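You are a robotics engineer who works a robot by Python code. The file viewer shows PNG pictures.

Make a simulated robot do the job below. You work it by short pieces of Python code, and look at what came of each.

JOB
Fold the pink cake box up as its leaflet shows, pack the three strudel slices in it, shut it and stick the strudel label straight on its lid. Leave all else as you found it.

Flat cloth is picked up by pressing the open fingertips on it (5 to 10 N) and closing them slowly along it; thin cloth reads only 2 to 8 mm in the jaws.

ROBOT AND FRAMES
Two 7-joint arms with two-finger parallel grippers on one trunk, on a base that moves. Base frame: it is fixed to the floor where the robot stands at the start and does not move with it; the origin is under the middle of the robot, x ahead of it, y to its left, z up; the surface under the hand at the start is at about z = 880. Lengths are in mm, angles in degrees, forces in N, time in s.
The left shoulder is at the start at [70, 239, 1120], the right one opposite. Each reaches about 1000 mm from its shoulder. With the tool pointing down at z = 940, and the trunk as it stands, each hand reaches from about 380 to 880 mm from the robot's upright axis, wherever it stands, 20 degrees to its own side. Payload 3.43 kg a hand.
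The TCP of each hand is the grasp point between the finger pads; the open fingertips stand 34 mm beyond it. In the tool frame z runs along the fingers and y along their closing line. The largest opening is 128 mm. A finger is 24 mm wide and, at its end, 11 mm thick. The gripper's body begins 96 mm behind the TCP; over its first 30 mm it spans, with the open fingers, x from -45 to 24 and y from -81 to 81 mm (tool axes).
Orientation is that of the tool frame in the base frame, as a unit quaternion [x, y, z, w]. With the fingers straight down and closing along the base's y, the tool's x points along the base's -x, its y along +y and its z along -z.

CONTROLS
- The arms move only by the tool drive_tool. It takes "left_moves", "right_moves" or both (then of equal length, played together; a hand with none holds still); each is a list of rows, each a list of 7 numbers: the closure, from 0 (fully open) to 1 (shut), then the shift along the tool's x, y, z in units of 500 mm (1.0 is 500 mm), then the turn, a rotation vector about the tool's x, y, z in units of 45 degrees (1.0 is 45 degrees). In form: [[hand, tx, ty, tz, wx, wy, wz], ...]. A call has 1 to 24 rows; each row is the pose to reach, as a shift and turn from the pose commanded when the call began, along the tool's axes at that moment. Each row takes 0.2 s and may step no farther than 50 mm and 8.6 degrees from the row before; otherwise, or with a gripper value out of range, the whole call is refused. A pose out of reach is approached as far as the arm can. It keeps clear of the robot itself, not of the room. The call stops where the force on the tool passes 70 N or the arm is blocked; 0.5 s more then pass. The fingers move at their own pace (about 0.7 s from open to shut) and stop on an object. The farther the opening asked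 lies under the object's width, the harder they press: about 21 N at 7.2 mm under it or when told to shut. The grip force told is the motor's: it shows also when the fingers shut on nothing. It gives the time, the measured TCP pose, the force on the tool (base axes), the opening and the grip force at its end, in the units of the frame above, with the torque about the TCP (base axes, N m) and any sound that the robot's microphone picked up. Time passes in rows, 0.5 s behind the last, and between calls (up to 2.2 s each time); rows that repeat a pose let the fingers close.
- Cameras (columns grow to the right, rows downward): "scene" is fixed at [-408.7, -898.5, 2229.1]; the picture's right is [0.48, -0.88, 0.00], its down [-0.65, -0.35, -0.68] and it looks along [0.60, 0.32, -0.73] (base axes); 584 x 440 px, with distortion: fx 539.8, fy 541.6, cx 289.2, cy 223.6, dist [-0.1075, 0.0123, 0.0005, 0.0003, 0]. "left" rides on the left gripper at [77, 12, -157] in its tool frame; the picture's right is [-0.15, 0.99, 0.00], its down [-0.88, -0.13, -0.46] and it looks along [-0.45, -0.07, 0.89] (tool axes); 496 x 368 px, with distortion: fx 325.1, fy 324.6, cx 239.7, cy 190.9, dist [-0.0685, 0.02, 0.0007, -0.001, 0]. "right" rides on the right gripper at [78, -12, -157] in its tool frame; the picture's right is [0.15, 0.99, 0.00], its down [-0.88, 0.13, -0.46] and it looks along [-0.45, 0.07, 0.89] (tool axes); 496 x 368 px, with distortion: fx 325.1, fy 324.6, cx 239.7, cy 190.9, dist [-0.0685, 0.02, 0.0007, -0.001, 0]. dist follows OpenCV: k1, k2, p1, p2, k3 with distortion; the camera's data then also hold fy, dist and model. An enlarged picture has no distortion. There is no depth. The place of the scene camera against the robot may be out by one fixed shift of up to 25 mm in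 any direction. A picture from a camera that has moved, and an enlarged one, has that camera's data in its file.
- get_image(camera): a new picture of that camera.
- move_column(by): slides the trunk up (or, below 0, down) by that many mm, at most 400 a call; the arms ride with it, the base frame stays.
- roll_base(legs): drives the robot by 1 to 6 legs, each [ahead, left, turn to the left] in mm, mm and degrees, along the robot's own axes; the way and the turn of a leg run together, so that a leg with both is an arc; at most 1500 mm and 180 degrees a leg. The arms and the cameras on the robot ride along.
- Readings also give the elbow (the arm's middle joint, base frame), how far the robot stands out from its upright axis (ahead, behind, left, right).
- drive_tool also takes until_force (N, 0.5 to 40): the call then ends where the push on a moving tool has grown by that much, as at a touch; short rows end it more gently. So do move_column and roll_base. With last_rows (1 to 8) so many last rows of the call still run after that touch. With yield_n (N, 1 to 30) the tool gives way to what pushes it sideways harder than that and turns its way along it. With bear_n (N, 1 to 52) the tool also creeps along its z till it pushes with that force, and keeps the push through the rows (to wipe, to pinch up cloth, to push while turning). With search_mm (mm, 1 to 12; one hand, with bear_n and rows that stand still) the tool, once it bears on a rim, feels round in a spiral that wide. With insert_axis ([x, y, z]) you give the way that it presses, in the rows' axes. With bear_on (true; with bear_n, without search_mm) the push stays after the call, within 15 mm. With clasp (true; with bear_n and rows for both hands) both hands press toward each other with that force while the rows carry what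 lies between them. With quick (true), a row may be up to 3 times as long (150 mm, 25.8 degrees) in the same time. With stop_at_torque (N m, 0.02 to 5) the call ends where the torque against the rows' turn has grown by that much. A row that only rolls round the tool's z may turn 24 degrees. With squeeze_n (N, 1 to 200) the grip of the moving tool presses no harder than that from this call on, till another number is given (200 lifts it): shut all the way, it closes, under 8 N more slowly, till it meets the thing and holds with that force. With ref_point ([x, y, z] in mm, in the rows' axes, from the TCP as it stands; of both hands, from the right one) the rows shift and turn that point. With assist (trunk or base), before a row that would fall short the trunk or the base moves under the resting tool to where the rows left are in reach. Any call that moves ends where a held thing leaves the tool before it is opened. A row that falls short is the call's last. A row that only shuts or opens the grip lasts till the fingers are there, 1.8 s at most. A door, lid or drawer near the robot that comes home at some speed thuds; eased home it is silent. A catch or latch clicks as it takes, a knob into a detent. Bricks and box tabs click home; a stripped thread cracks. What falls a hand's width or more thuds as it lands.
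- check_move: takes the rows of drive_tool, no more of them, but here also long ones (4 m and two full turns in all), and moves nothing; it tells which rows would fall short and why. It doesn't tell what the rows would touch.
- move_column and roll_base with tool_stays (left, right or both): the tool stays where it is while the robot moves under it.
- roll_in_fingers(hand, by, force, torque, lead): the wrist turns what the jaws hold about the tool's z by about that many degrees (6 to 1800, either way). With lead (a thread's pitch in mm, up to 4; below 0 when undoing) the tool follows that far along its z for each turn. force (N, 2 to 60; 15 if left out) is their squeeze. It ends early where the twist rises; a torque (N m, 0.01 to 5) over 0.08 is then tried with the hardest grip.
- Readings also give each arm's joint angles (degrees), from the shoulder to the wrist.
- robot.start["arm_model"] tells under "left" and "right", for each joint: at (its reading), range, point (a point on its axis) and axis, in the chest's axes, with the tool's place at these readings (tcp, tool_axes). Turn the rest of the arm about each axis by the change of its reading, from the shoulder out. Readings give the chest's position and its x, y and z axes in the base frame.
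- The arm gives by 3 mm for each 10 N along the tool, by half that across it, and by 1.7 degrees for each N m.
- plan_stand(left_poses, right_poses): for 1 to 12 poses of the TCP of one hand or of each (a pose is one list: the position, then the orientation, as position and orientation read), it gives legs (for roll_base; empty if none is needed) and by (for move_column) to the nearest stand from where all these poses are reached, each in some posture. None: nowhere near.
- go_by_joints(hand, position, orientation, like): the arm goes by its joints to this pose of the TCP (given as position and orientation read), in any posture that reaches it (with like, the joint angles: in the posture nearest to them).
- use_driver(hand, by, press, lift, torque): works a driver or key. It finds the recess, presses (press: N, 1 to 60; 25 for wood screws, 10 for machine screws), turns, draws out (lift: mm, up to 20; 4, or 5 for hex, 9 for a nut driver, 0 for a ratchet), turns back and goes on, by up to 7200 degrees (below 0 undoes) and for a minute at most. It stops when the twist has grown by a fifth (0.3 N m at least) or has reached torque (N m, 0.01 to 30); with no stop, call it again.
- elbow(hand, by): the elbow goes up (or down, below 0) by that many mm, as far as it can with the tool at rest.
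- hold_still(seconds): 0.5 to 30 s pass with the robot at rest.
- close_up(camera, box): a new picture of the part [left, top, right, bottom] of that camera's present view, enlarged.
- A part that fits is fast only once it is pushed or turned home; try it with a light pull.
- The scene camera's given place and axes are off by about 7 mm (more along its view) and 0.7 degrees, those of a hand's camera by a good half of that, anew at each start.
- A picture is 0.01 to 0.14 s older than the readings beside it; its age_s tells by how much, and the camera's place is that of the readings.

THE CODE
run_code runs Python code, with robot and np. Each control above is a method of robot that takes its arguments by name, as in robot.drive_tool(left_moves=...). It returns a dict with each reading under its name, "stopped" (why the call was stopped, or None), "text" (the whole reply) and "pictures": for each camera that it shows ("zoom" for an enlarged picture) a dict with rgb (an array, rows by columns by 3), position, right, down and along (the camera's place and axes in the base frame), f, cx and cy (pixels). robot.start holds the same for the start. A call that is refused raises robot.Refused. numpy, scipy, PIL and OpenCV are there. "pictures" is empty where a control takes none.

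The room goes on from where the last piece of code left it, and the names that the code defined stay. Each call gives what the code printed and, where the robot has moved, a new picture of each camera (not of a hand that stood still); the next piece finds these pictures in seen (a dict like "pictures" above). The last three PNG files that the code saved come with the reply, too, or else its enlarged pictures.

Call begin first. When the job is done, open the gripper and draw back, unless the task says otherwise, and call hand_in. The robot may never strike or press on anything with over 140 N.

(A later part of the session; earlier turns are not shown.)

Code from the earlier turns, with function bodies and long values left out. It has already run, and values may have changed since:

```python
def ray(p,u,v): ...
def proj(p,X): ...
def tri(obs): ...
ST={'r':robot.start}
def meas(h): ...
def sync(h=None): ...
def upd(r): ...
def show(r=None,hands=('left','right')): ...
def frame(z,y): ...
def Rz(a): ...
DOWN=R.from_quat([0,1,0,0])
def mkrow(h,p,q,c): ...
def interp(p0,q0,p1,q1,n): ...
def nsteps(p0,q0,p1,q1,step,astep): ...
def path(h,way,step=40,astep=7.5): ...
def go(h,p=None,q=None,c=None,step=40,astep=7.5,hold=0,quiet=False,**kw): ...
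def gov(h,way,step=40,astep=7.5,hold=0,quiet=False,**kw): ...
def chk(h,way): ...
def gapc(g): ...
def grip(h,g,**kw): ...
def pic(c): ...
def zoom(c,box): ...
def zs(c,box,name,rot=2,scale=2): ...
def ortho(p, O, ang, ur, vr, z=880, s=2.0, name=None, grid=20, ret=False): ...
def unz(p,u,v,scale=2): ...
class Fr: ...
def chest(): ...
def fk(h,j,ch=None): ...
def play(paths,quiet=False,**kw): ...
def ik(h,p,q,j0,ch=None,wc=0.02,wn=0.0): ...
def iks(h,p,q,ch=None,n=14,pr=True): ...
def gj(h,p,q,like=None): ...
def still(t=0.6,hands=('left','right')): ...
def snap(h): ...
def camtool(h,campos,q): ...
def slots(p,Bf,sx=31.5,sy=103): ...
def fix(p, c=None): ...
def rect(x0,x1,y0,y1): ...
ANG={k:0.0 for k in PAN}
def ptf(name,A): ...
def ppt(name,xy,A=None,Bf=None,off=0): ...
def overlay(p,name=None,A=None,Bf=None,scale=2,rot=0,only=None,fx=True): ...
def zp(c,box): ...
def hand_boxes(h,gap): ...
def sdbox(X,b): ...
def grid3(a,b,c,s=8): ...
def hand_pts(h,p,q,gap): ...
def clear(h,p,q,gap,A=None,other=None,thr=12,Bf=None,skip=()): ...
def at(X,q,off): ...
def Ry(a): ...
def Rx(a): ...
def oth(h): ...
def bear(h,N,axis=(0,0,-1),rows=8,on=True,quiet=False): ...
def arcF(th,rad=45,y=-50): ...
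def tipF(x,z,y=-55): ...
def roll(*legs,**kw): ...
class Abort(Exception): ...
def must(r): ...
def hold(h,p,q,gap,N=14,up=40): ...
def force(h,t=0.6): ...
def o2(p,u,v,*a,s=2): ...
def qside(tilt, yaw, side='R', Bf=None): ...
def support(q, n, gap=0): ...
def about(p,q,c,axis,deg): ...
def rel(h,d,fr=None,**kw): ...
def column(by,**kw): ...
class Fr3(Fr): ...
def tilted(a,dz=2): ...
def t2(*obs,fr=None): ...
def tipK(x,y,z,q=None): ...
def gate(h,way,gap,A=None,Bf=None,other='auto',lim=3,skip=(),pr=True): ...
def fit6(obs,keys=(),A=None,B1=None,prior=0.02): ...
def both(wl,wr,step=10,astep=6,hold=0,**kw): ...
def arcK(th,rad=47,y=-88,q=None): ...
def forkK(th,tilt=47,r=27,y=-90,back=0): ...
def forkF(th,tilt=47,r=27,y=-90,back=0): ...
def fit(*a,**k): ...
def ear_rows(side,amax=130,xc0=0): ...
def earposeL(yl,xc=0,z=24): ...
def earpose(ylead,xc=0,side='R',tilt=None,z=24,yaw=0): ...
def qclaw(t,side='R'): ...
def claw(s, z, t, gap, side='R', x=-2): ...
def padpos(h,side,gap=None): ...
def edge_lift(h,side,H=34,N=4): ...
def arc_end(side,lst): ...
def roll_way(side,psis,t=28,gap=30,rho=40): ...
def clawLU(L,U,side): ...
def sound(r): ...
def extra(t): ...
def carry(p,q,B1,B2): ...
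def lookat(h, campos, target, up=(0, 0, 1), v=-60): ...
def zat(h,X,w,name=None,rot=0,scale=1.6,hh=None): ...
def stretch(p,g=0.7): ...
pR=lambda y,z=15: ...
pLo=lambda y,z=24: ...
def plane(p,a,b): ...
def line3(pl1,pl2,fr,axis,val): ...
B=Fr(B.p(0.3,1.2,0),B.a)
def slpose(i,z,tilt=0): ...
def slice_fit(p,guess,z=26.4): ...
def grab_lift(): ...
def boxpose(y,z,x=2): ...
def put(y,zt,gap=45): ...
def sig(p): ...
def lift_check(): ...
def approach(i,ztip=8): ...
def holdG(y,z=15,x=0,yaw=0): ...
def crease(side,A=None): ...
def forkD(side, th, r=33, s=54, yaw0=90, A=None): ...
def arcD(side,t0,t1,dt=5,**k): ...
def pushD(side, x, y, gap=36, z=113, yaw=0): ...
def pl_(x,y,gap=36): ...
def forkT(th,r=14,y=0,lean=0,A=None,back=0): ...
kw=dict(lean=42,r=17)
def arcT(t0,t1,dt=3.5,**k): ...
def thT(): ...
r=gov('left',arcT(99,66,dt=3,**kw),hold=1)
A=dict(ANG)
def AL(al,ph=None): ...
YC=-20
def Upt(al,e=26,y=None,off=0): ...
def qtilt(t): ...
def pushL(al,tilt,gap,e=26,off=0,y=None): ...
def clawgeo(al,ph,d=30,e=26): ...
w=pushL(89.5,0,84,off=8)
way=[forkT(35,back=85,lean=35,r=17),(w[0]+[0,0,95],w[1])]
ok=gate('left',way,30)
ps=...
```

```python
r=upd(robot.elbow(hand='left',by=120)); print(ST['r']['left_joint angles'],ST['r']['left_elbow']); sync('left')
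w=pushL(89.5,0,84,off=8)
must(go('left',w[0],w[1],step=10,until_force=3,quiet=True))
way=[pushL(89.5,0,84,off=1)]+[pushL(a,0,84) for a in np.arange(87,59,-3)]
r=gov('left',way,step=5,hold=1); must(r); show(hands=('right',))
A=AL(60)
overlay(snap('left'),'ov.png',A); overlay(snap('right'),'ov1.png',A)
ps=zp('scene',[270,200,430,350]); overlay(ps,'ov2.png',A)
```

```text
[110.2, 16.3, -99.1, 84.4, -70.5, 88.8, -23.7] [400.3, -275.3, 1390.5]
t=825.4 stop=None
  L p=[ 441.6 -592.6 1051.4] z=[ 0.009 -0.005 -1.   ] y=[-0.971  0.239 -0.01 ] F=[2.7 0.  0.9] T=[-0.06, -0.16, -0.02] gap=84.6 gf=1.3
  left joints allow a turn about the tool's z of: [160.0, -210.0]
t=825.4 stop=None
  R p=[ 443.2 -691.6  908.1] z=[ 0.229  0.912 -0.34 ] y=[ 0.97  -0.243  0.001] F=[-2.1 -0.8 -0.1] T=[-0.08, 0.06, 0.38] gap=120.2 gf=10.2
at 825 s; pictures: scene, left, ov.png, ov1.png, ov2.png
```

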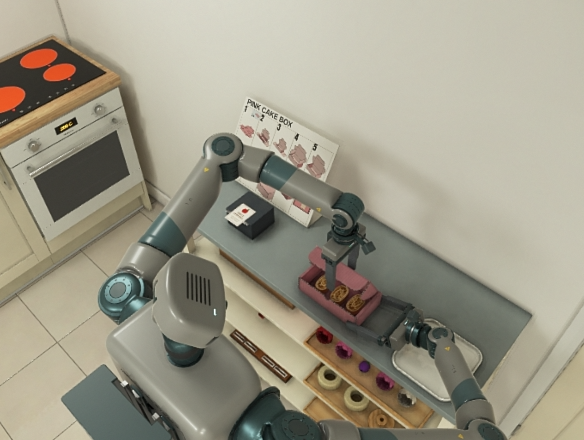

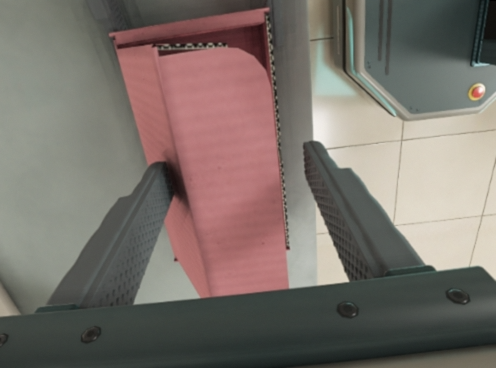

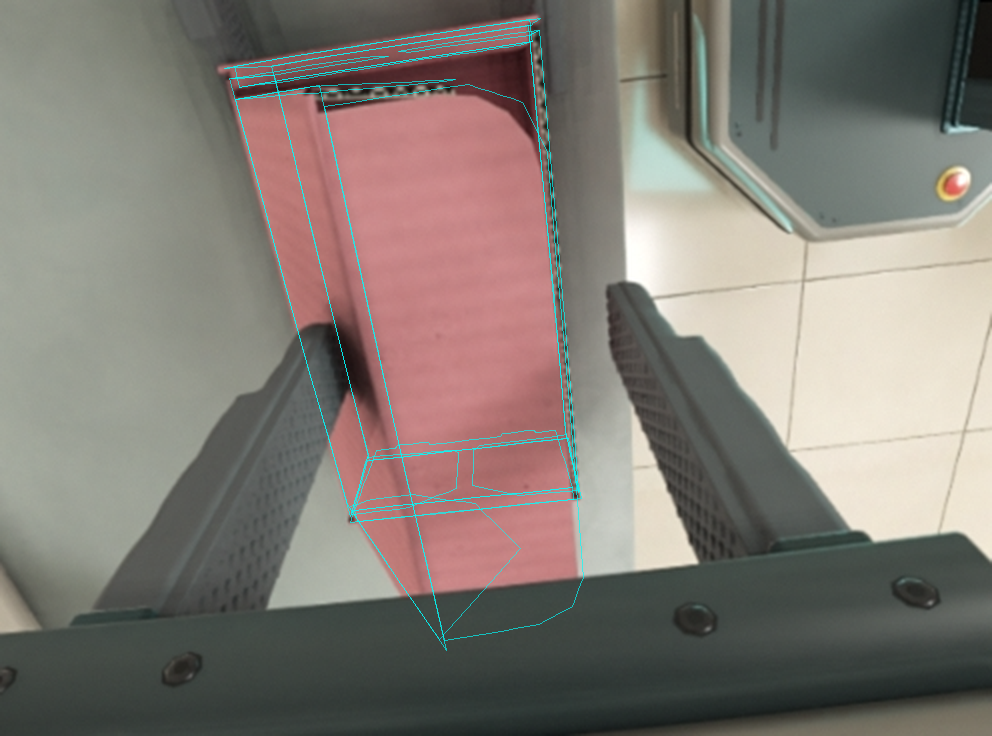

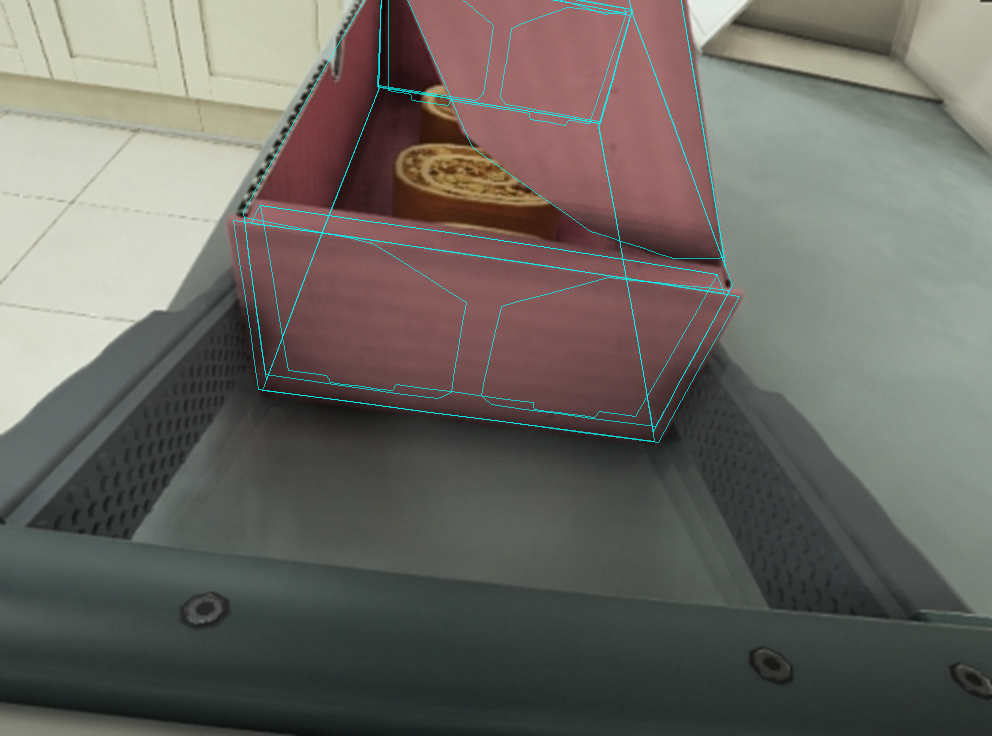

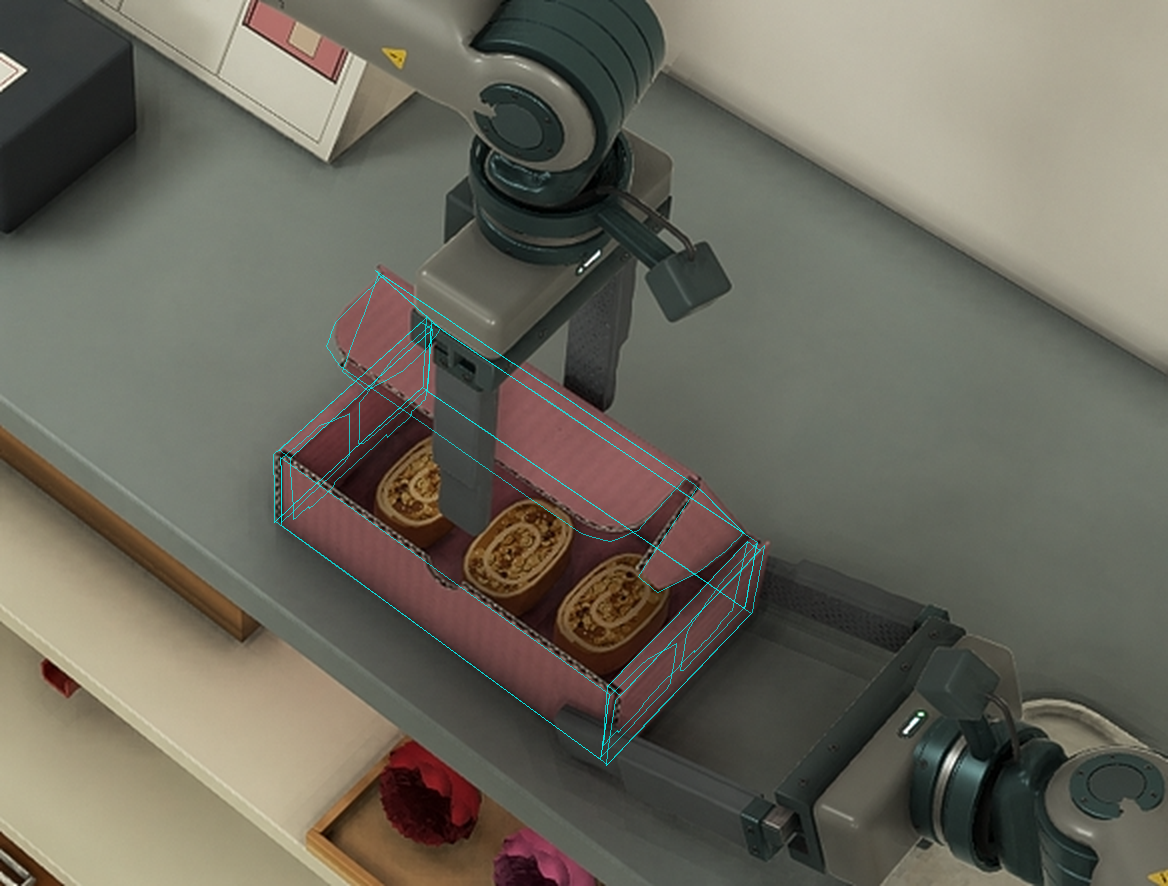

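```python
way=[pushL(a,0,84) for a in np.arange(57,41,-3)]
r=gov('left',way,step=5,hold=1,quiet=True); must(r)
way=[pushL(42,t,g) for t,g in ((-1,78),(-2,72),(-3,66),(-4,60),(-5,55),(-5,51))]
r=gov('left',way,step=5,hold=2); print(r['stopped']); show(hands=('right',))
A=AL(42,66)
overlay(snap('left'),'ov.png',A); overlay(snap('right'),'ov1.png',A)
ps=zp('scene',[270,200,430,350]); overlay(ps,'ov2.png',A)
```

```text
t=829.0 stop=None
  L p=[ 439.6 -593.  1035.9] z=[-0.082  0.02  -0.996] y=[-0.968  0.238  0.084] F=[0.  1.5 2.2] T=[-0.01, 0.02, 0.0] gap=51.1 gf=0.3
  left joints allow a turn about the tool's z of: [150.0, -210.0]
None
t=829.0 stop=None
  R p=[ 443.6 -691.7  908.1] z=[ 0.232  0.912 -0.339] y=[ 0.969 -0.247 -0.   ] F=[-0.6 -0.8  0.3] T=[-0.08, 0.06, 0.15] gap=120.2 gf=10.3
at 829 s; pictures: scene, left, ov.png, ov1.png, ov2.png
```

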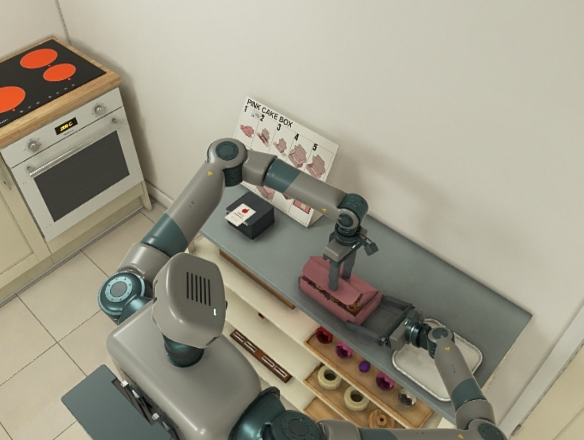

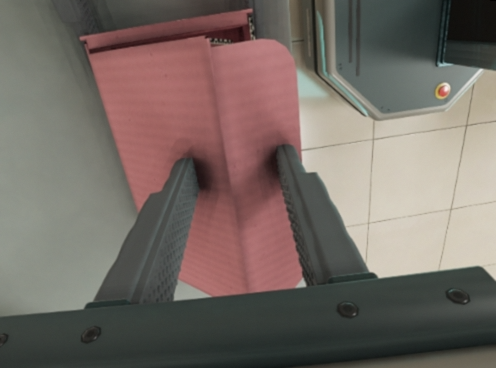

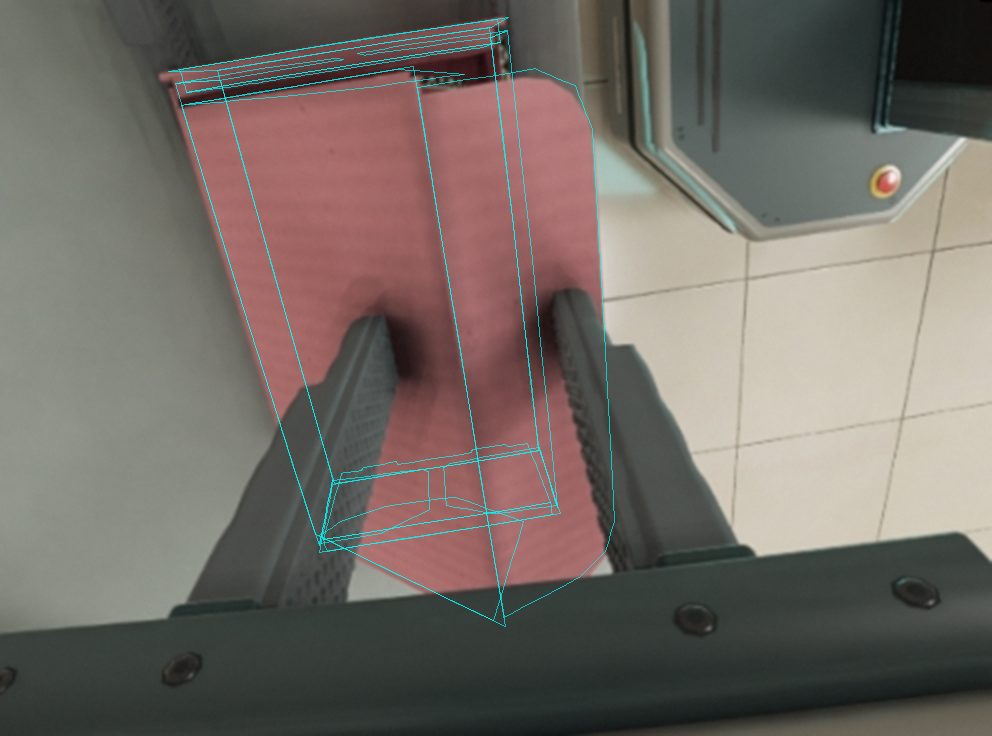

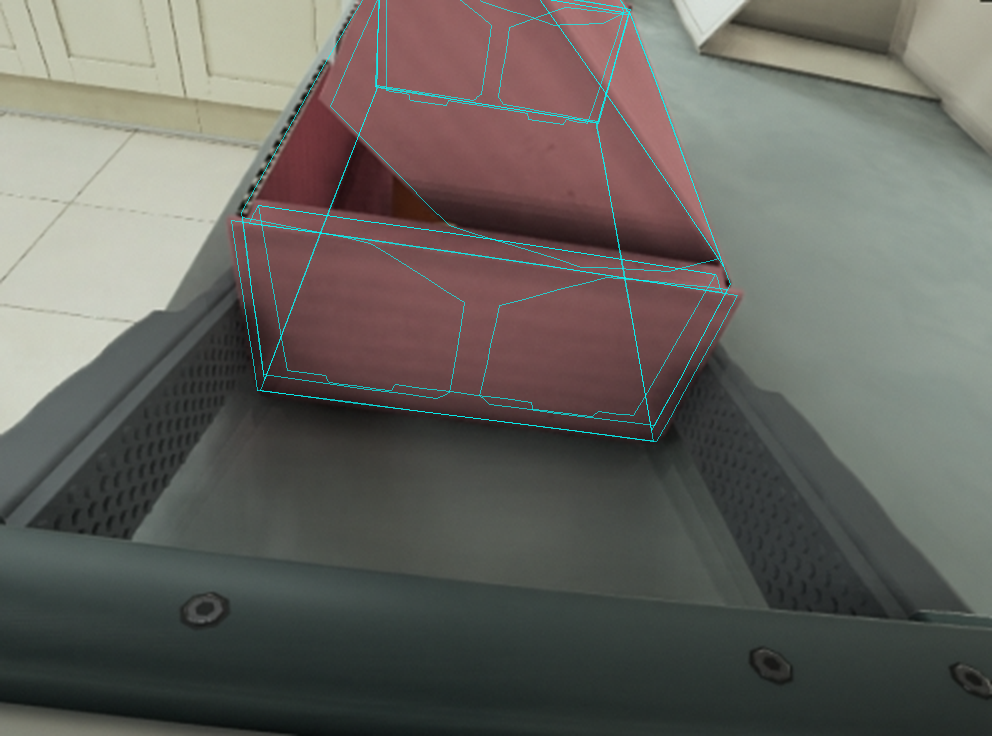

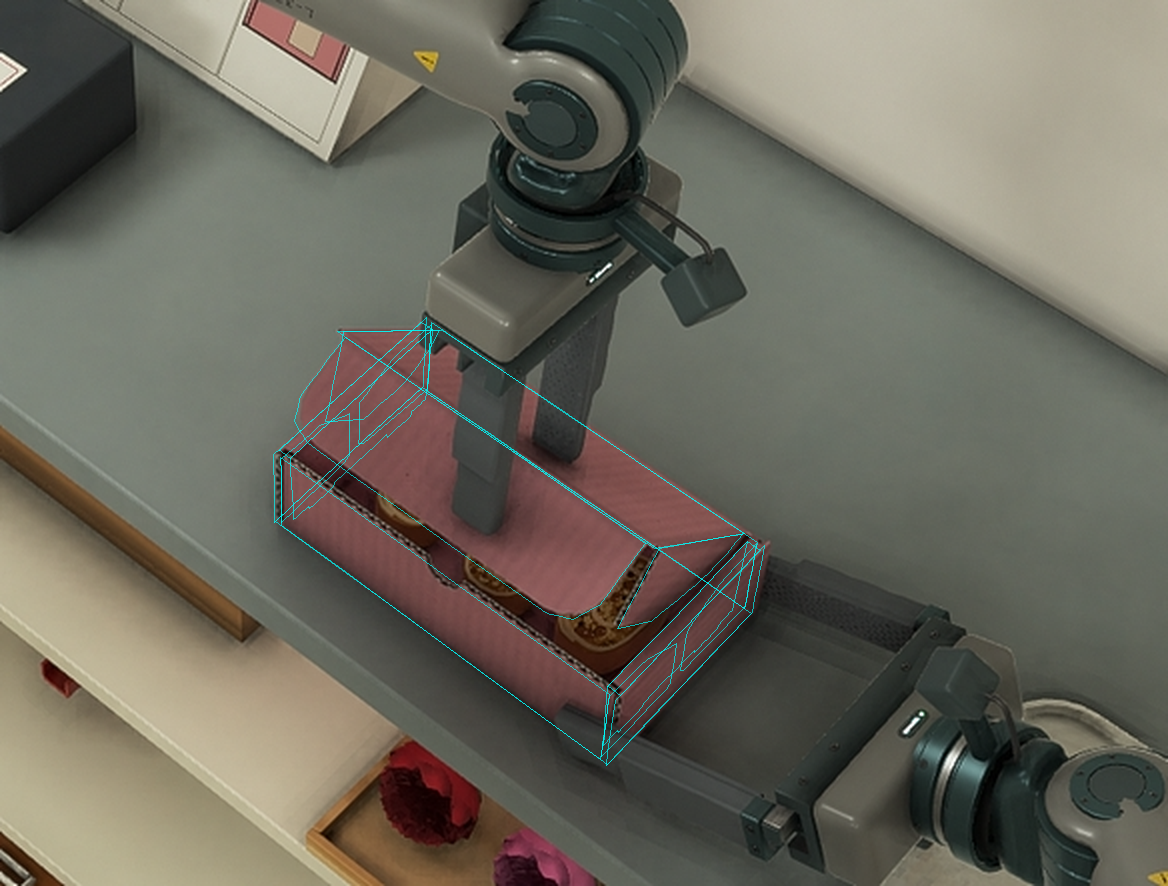

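```python
def clawL(al,ph,under):
    t,g=clawgeo(al,ph); p,q,_=pushL(al,t,g); return p,q,gapc(g-under)
P=[]
for ph,un in ((70,0),(81,1),(92,1.5),(104,2.2)):
    w=clawL(42,ph,un); P.append(w); print(round(128*(1-w[2]),1))
r=gov('left',P,step=4,astep=3,hold=2); print(r['stopped']); show(hands=('right',))
A=AL(42,104)
overlay(snap('left'),'ov.png',A); overlay(snap('right'),'ov1.png',A)
ps=zp('scene',[270,200,430,350]); overlay(ps,'ov2.png',A)
```

```text
47.5
43.5
39.5
34.6
t=831.5 stop=None
  L p=[ 435.6 -589.9 1030.2] z=[ 0.247 -0.062 -0.967] y=[-0.938  0.235 -0.254] F=[-4.9  2.4  4.6] T=[0.07, 0.16, -0.05] gap=35.1 gf=1.6
  left joints allow a turn about the tool's z of: [170.0, -170.0]
None
t=831.5 stop=None
  R p=[ 445.5 -692.   907.5] z=[ 0.24   0.91  -0.338] y=[ 0.967 -0.254  0.001] F=[ 3.7 -0.4  0.1] T=[0.0, -0.04, -0.14] gap=120.2 gf=10.6
at 832 s; pictures: scene, left, ov.png, ov1.png, ov2.png
```

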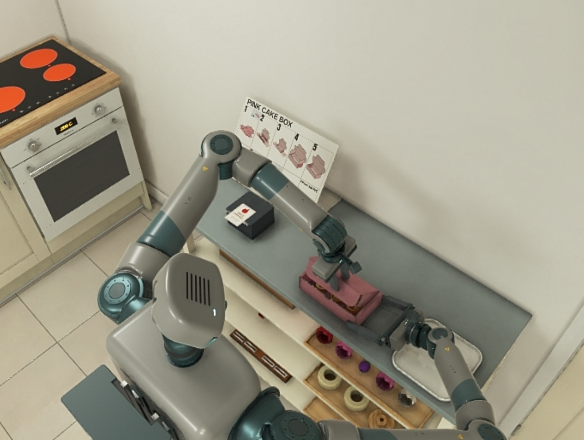

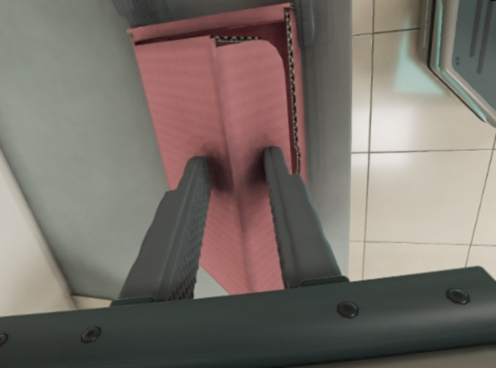

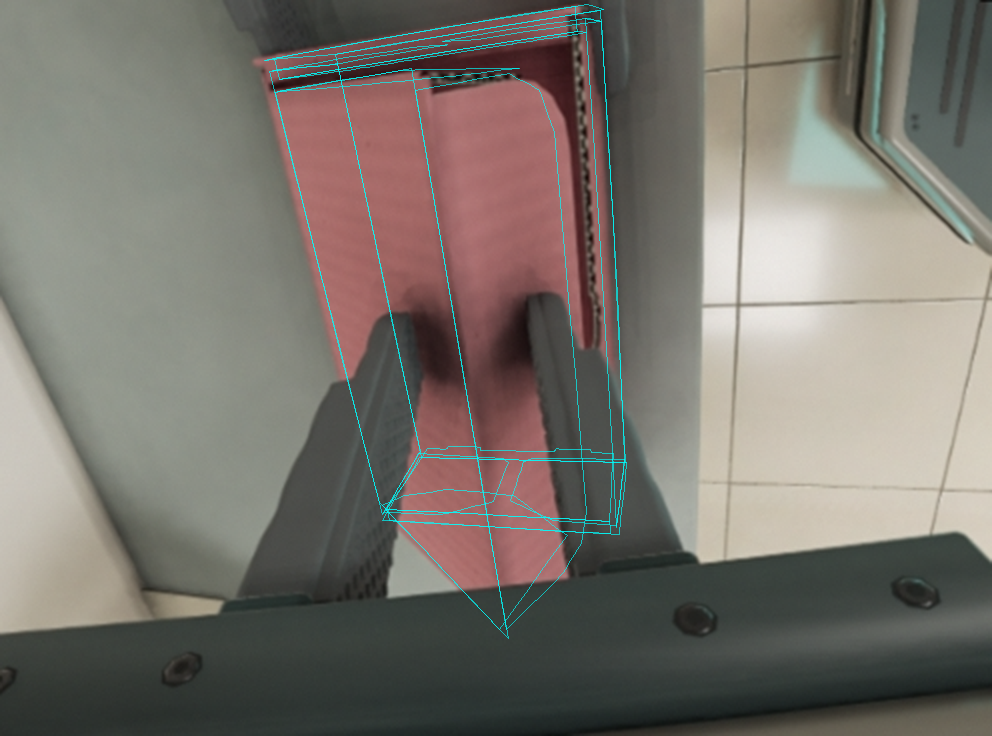

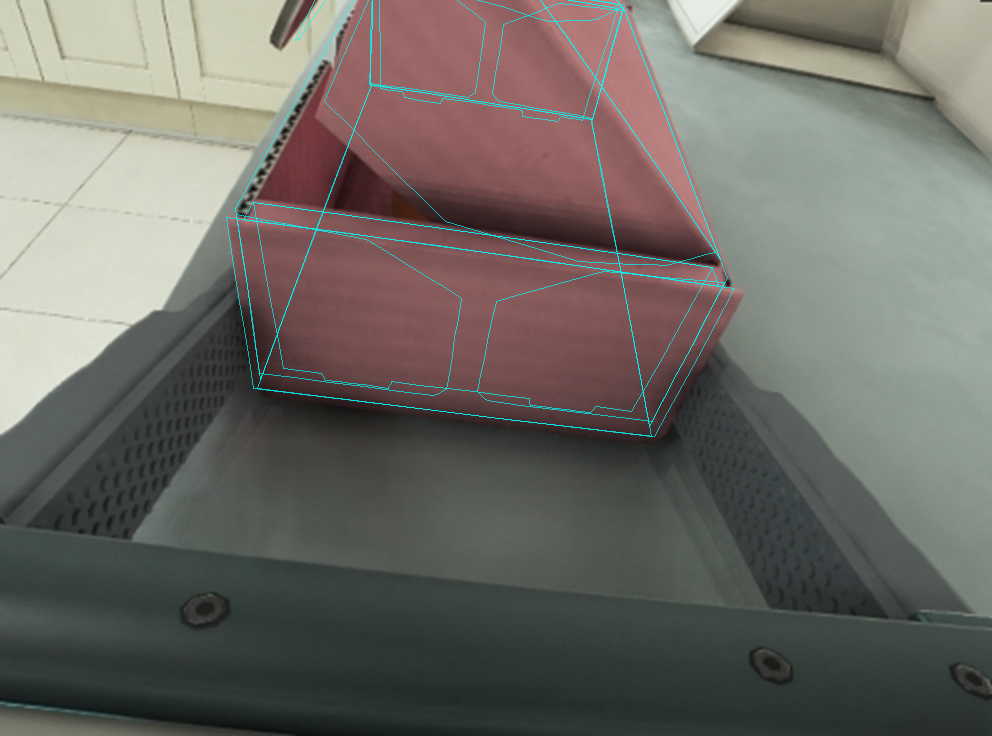

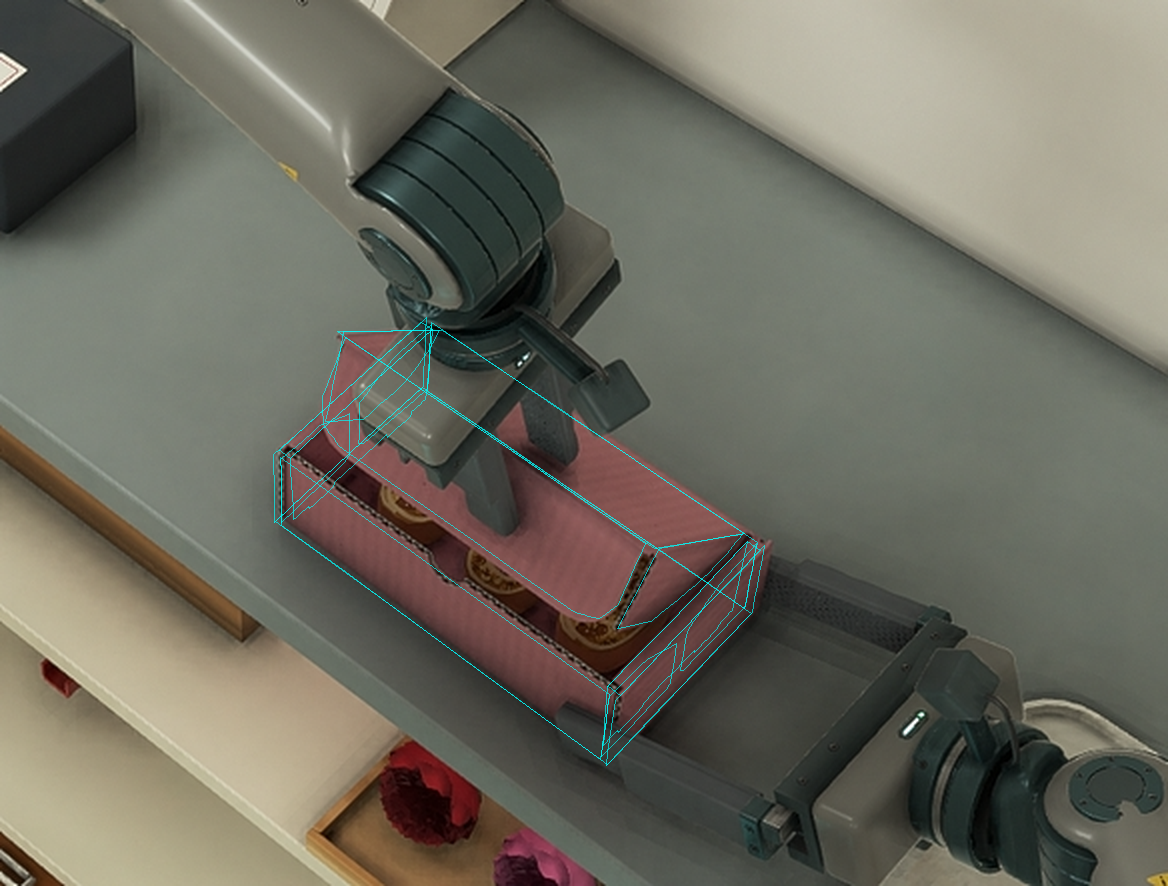

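```python
def clawR(al,dr,ph=104,under=2.2):
    p,q,c=clawL(al,ph,under); Lp=ppt('tuck',(262,YC),AL(al,ph))[0]; H=ppt('lid',(118,YC),AL(al))[0]
    u=(H-Lp)/np.linalg.norm(H-Lp); return p+dr*u,q,c
r=gov('left',[clawR(42,3),clawR(39,3),clawR(36,3)],step=2,astep=2,hold=1); print(r['stopped']); show(hands=('right',))
A=AL(33,103)
overlay(snap('left'),'ov.png',A)
z=zs('right',[90,0,230,125],'z1.png',rot=0,scale=1.8)
ps=zp('scene',[270,200,430,350]); overlay(ps,'ov2.png',A)
```

```text
t=834.1 stop=None
  L p=[ 429.6 -589.7 1017.4] z=[ 0.344 -0.085 -0.935] y=[-0.908  0.223 -0.355] F=[-4.2  0.1  3.7] T=[-0.05, 0.15, -0.05] gap=34.8 gf=1.5
  left joints allow a turn about the tool's z of: [190.0, -180.0]
None
t=834.1 stop=None
  R p=[ 445.6 -692.   907.5] z=[ 0.24   0.91  -0.338] y=[ 0.967 -0.254  0.001] F=[ 3.1 -0.5 -0.5] T=[0.1, -0.06, -0.25] gap=120.2 gf=10.0
at 834 s; pictures: scene, left, ov.png, z1.png, ov2.png
```

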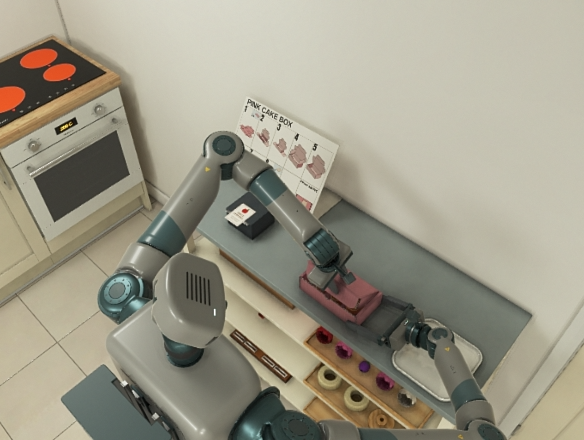

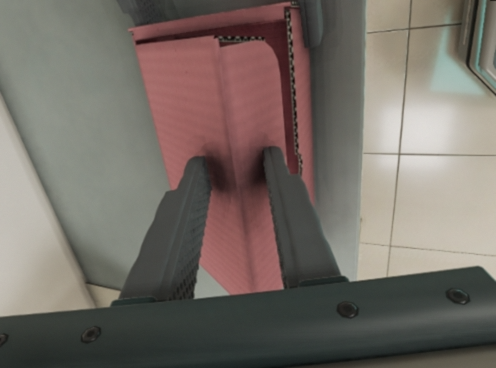

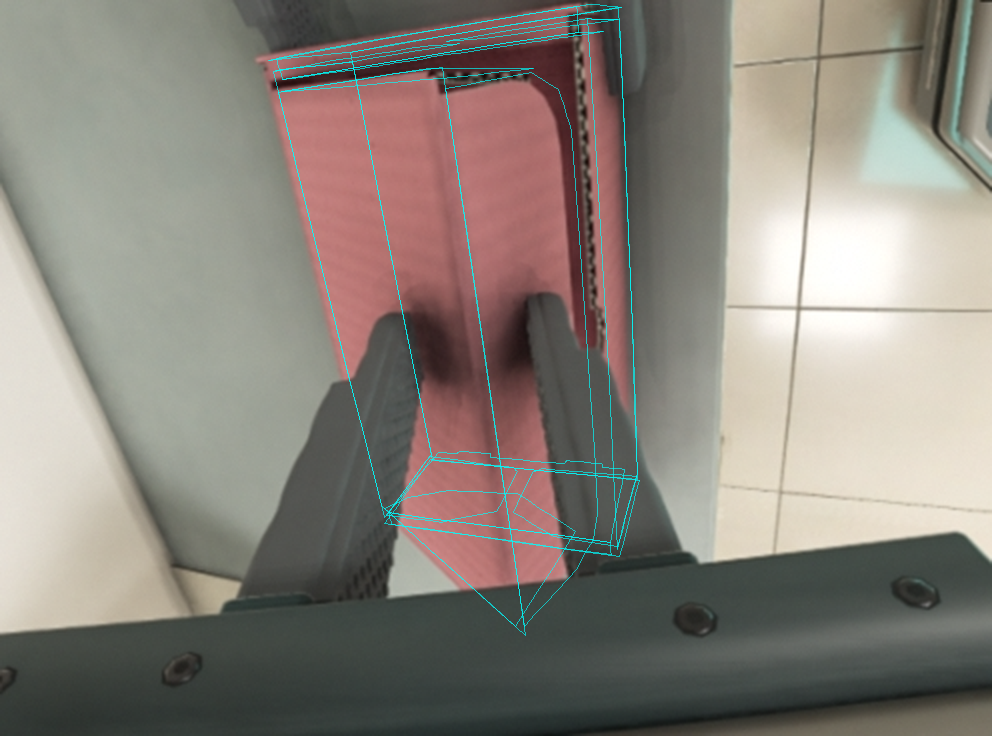

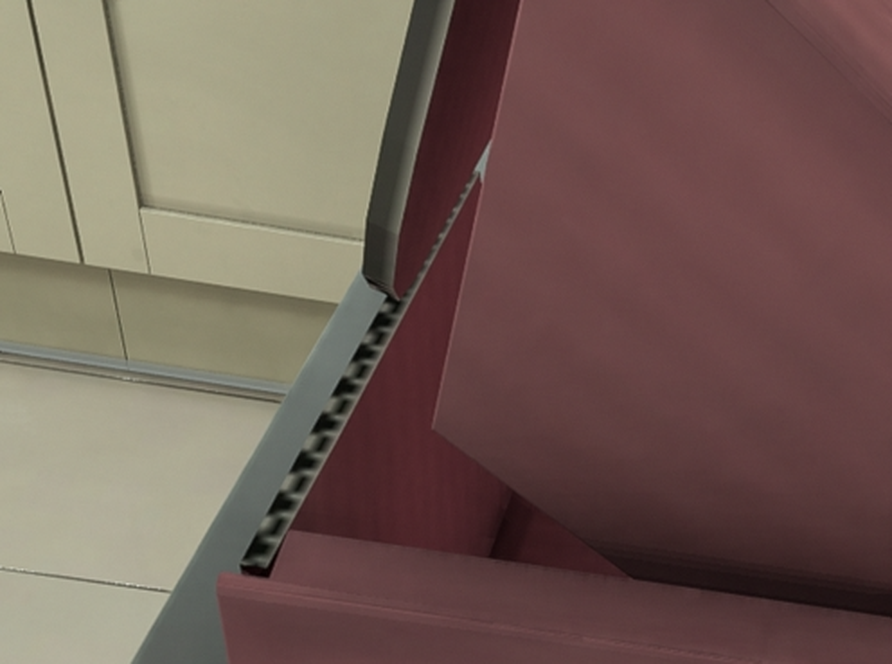

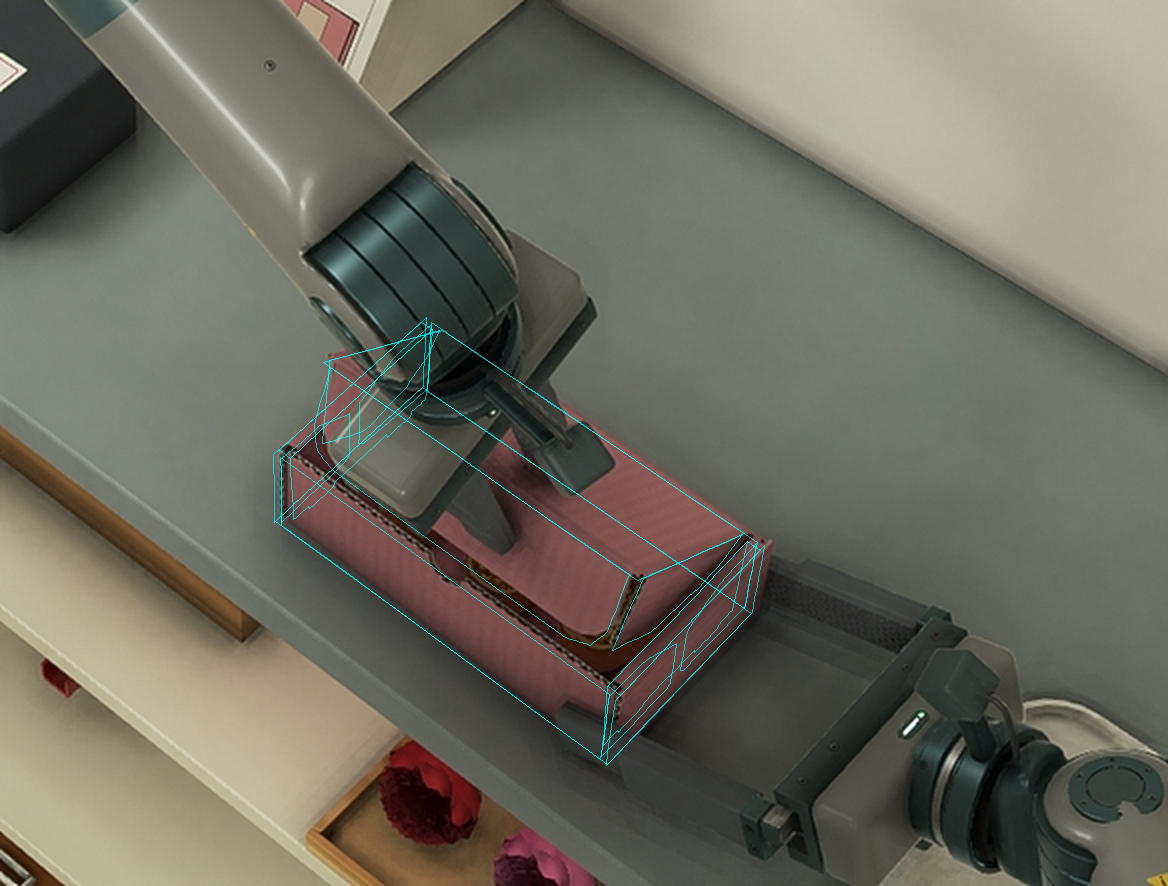

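```python
r=gov('left',[clawR(33,3),clawR(30,3)],step=2,astep=2,hold=1); print(r['stopped'])
z=zs('right',[90,0,230,125],'z1.png',rot=0,scale=1.8)
z2=zs('left',[230,0,370,190],'z2.png',rot=0,scale=1.8)
```

```text
t=836.1 stop=None
  L p=[ 422.  -587.6 1007.2] z=[ 0.438 -0.11  -0.892] y=[-0.865  0.218 -0.452] F=[-3.3 -0.1  2.1] T=[-0.01, 0.1, 0.0] gap=35.0 gf=1.2
  left joints allow a turn about the tool's z of: [210.0, -180.0]
None
at 836 s; pictures: scene, left, z1.png, z2.png
```

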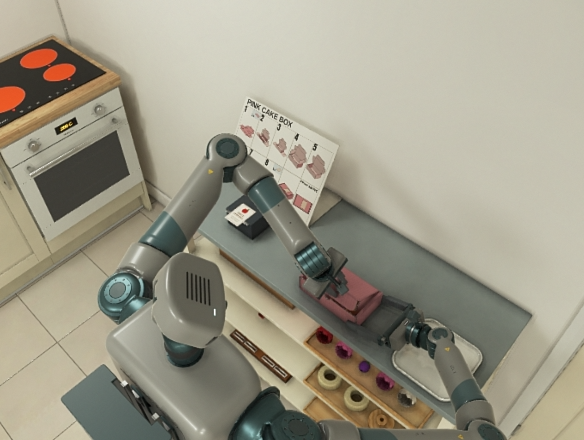

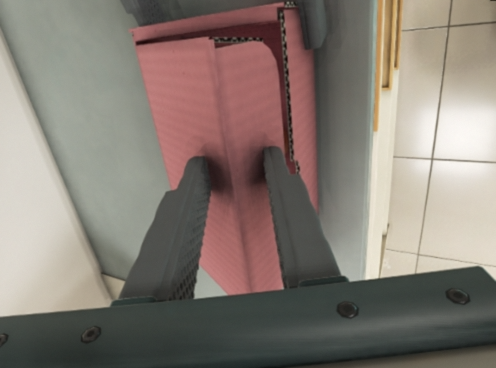

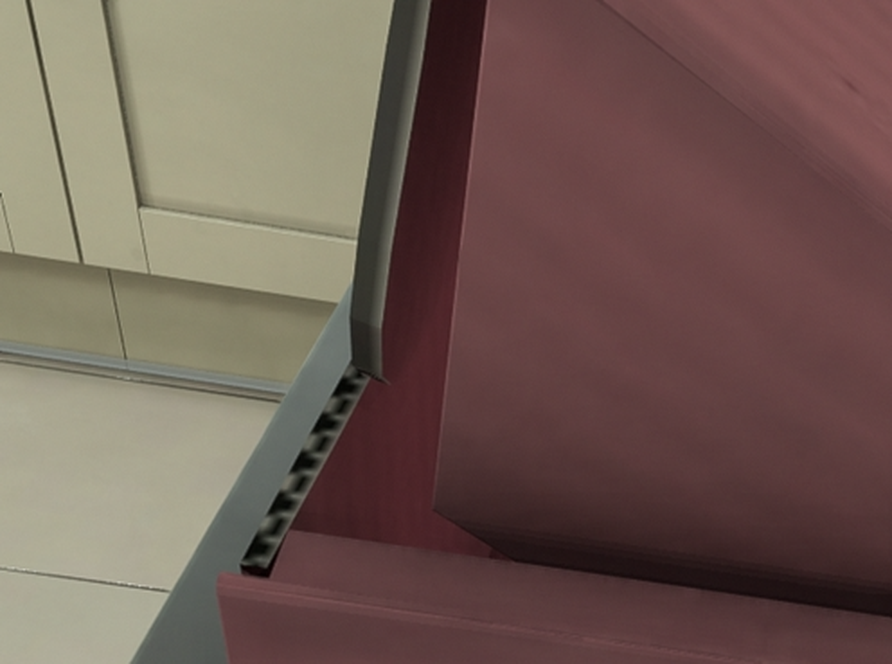

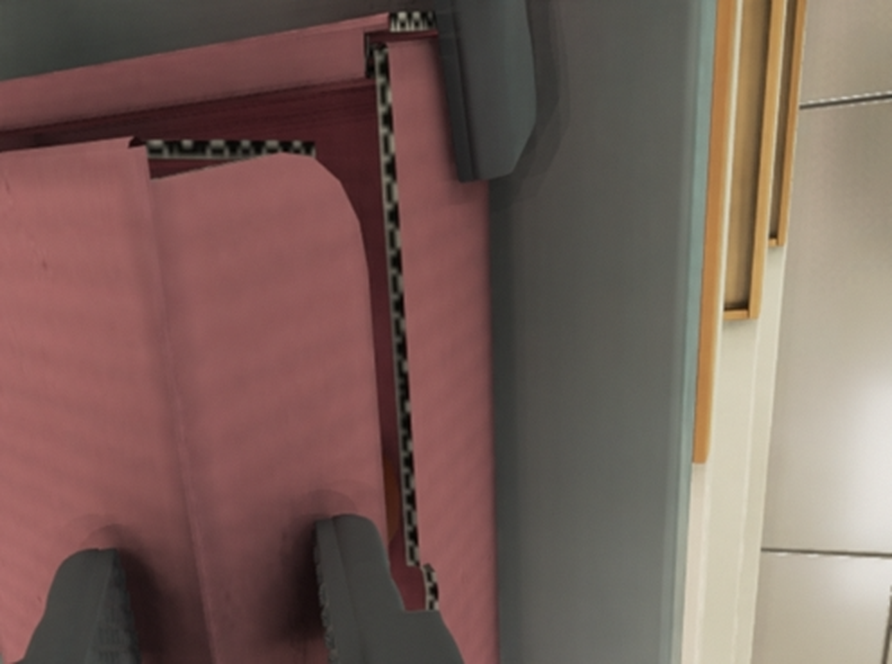

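```python
r=gov('left',[clawR(a,3) for a in (28,26,24,22)],step=2,astep=2,until_force=4); print(r['stopped']); show(hands=('right',))
z=zs('right',[90,0,230,125],'z1.png',rot=0,scale=1.8)
z2=zs('left',[230,0,370,190],'z2.png',rot=0,scale=1.8)
```

```text
t=839.1 stop=None
  L p=[ 414.7 -585.7  992.1] z=[ 0.551 -0.139 -0.823] y=[-0.798  0.201 -0.569] F=[-2.   0.7  1.3] T=[0.01, 0.03, -0.02] gap=35.0 gf=1.7
  left joints allow a turn about the tool's z of: [230.0, -180.0]
None
t=839.1 stop=None
  R p=[ 445.6 -692.2  907.5] z=[ 0.24   0.91  -0.338] y=[ 0.967 -0.254  0.001] F=[ 3.6 -0.1  0. ] T=[-0.08, 0.04, -0.25] gap=120.2 gf=9.9
at 839 s; pictures: scene, left, z1.png, z2.png
```

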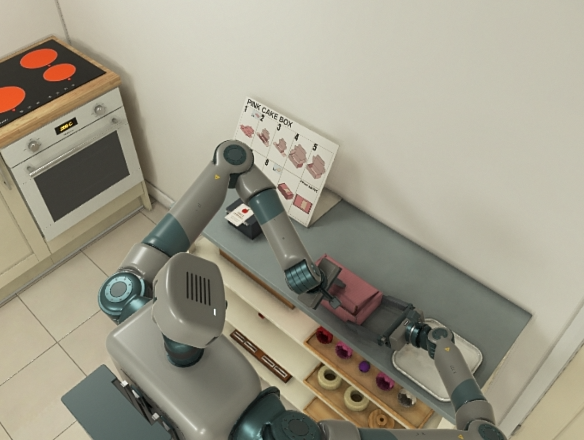

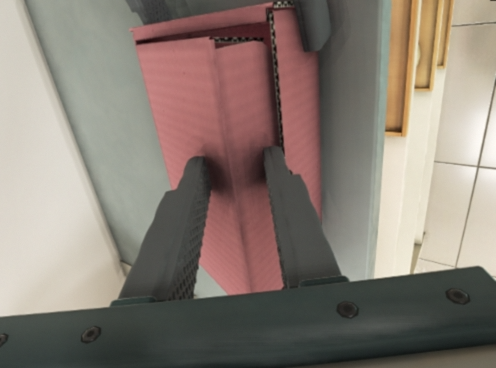

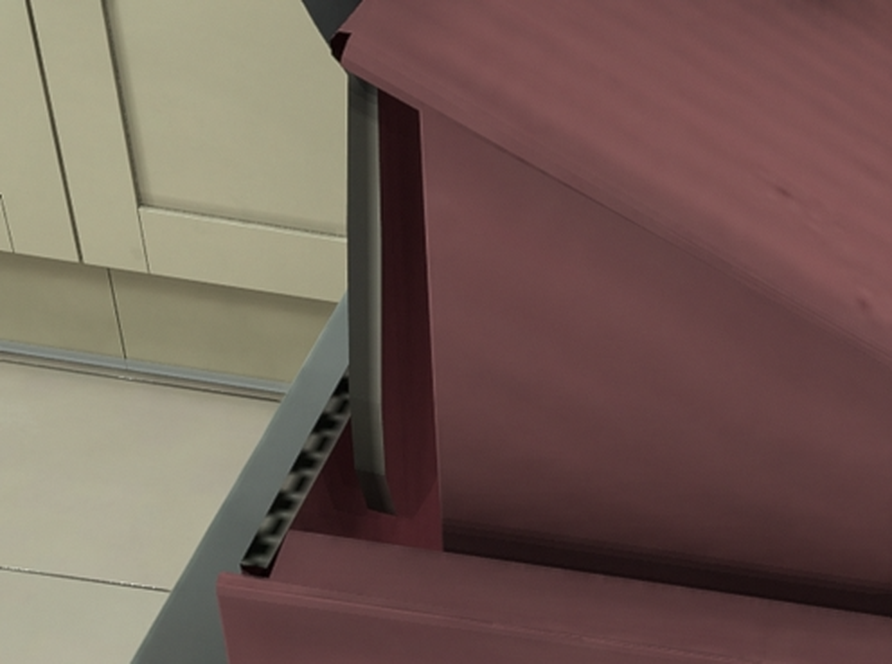

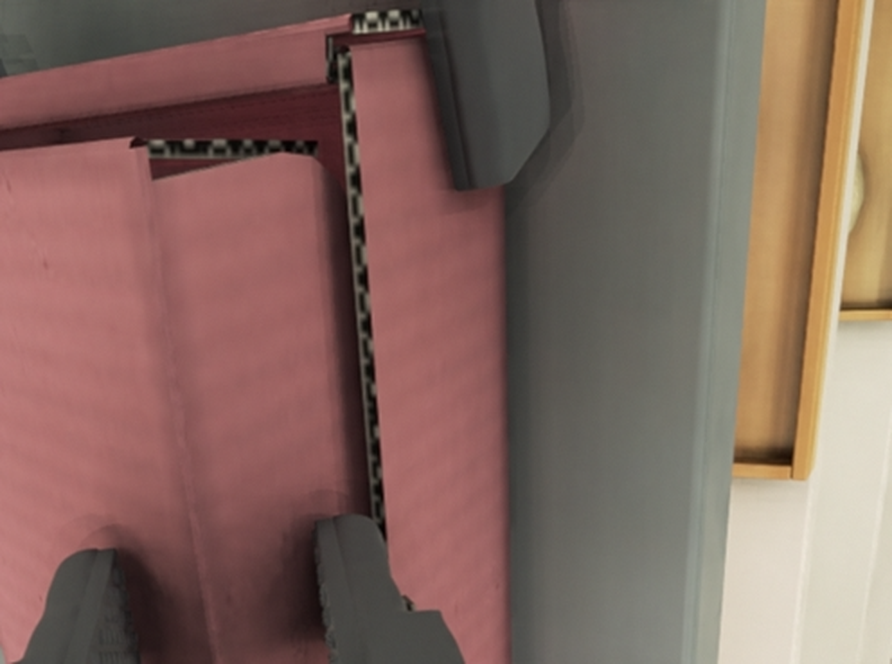

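```python
way=[pushL(22,t,g) for t,g in ((31,40),(26,45),(20,51),(13,58),(6,65),(0,72))]
r=gov('left',way,step=4,astep=3.5,hold=1); print(r['stopped'])
z=zs('right',[90,0,230,125],'z1.png',rot=0,scale=1.8)
if not r['bad']:
    r=gov('left',[pushL(a,0,72) for a in (19,16,13,10,8,6)],step=2.5,until_force=6); print(r['stopped'],extra(r['text'])); show(hands=('right',))
A=AL(6,93)
overlay(snap('right'),'ov1.png',A)
ps=zp('scene',[270,200,430,350]); overlay(ps,'ov2.png',A)
```

```text
t=842.0 stop=None
  L p=[ 410.9 -585.4 1008.4] z=[ 0.008 -0.001 -1.   ] y=[-0.97   0.241 -0.008] F=[ 2.2 -1.2  1.5] T=[-0.04, -0.11, 0.05] gap=72.2 gf=1.2
  left joints allow a turn about the tool's z of: [160.0, -200.0]
None
t=844.8 stop=None
  L p=[ 404.5 -582.3  986.6] z=[ 0.01  -0.003 -1.   ] y=[-0.97   0.241 -0.01 ] F=[ 2.7 -0.9  4.2] T=[-0.03, -0.21, 0.02] gap=71.7 gf=1.1
  left joints allow a turn about the tool's z of: [160.0, -180.0]
None []
t=844.8 stop=None
  R p=[ 443.  -691.8  905.7] z=[ 0.23   0.912 -0.34 ] y=[ 0.97  -0.244  0.   ] F=[-0.9 -0.2 -1. ] T=[0.01, 0.0, 0.1] gap=120.2 gf=10.2
at 845 s; pictures: scene, left, z1.png, ov1.png, ov2.png
```

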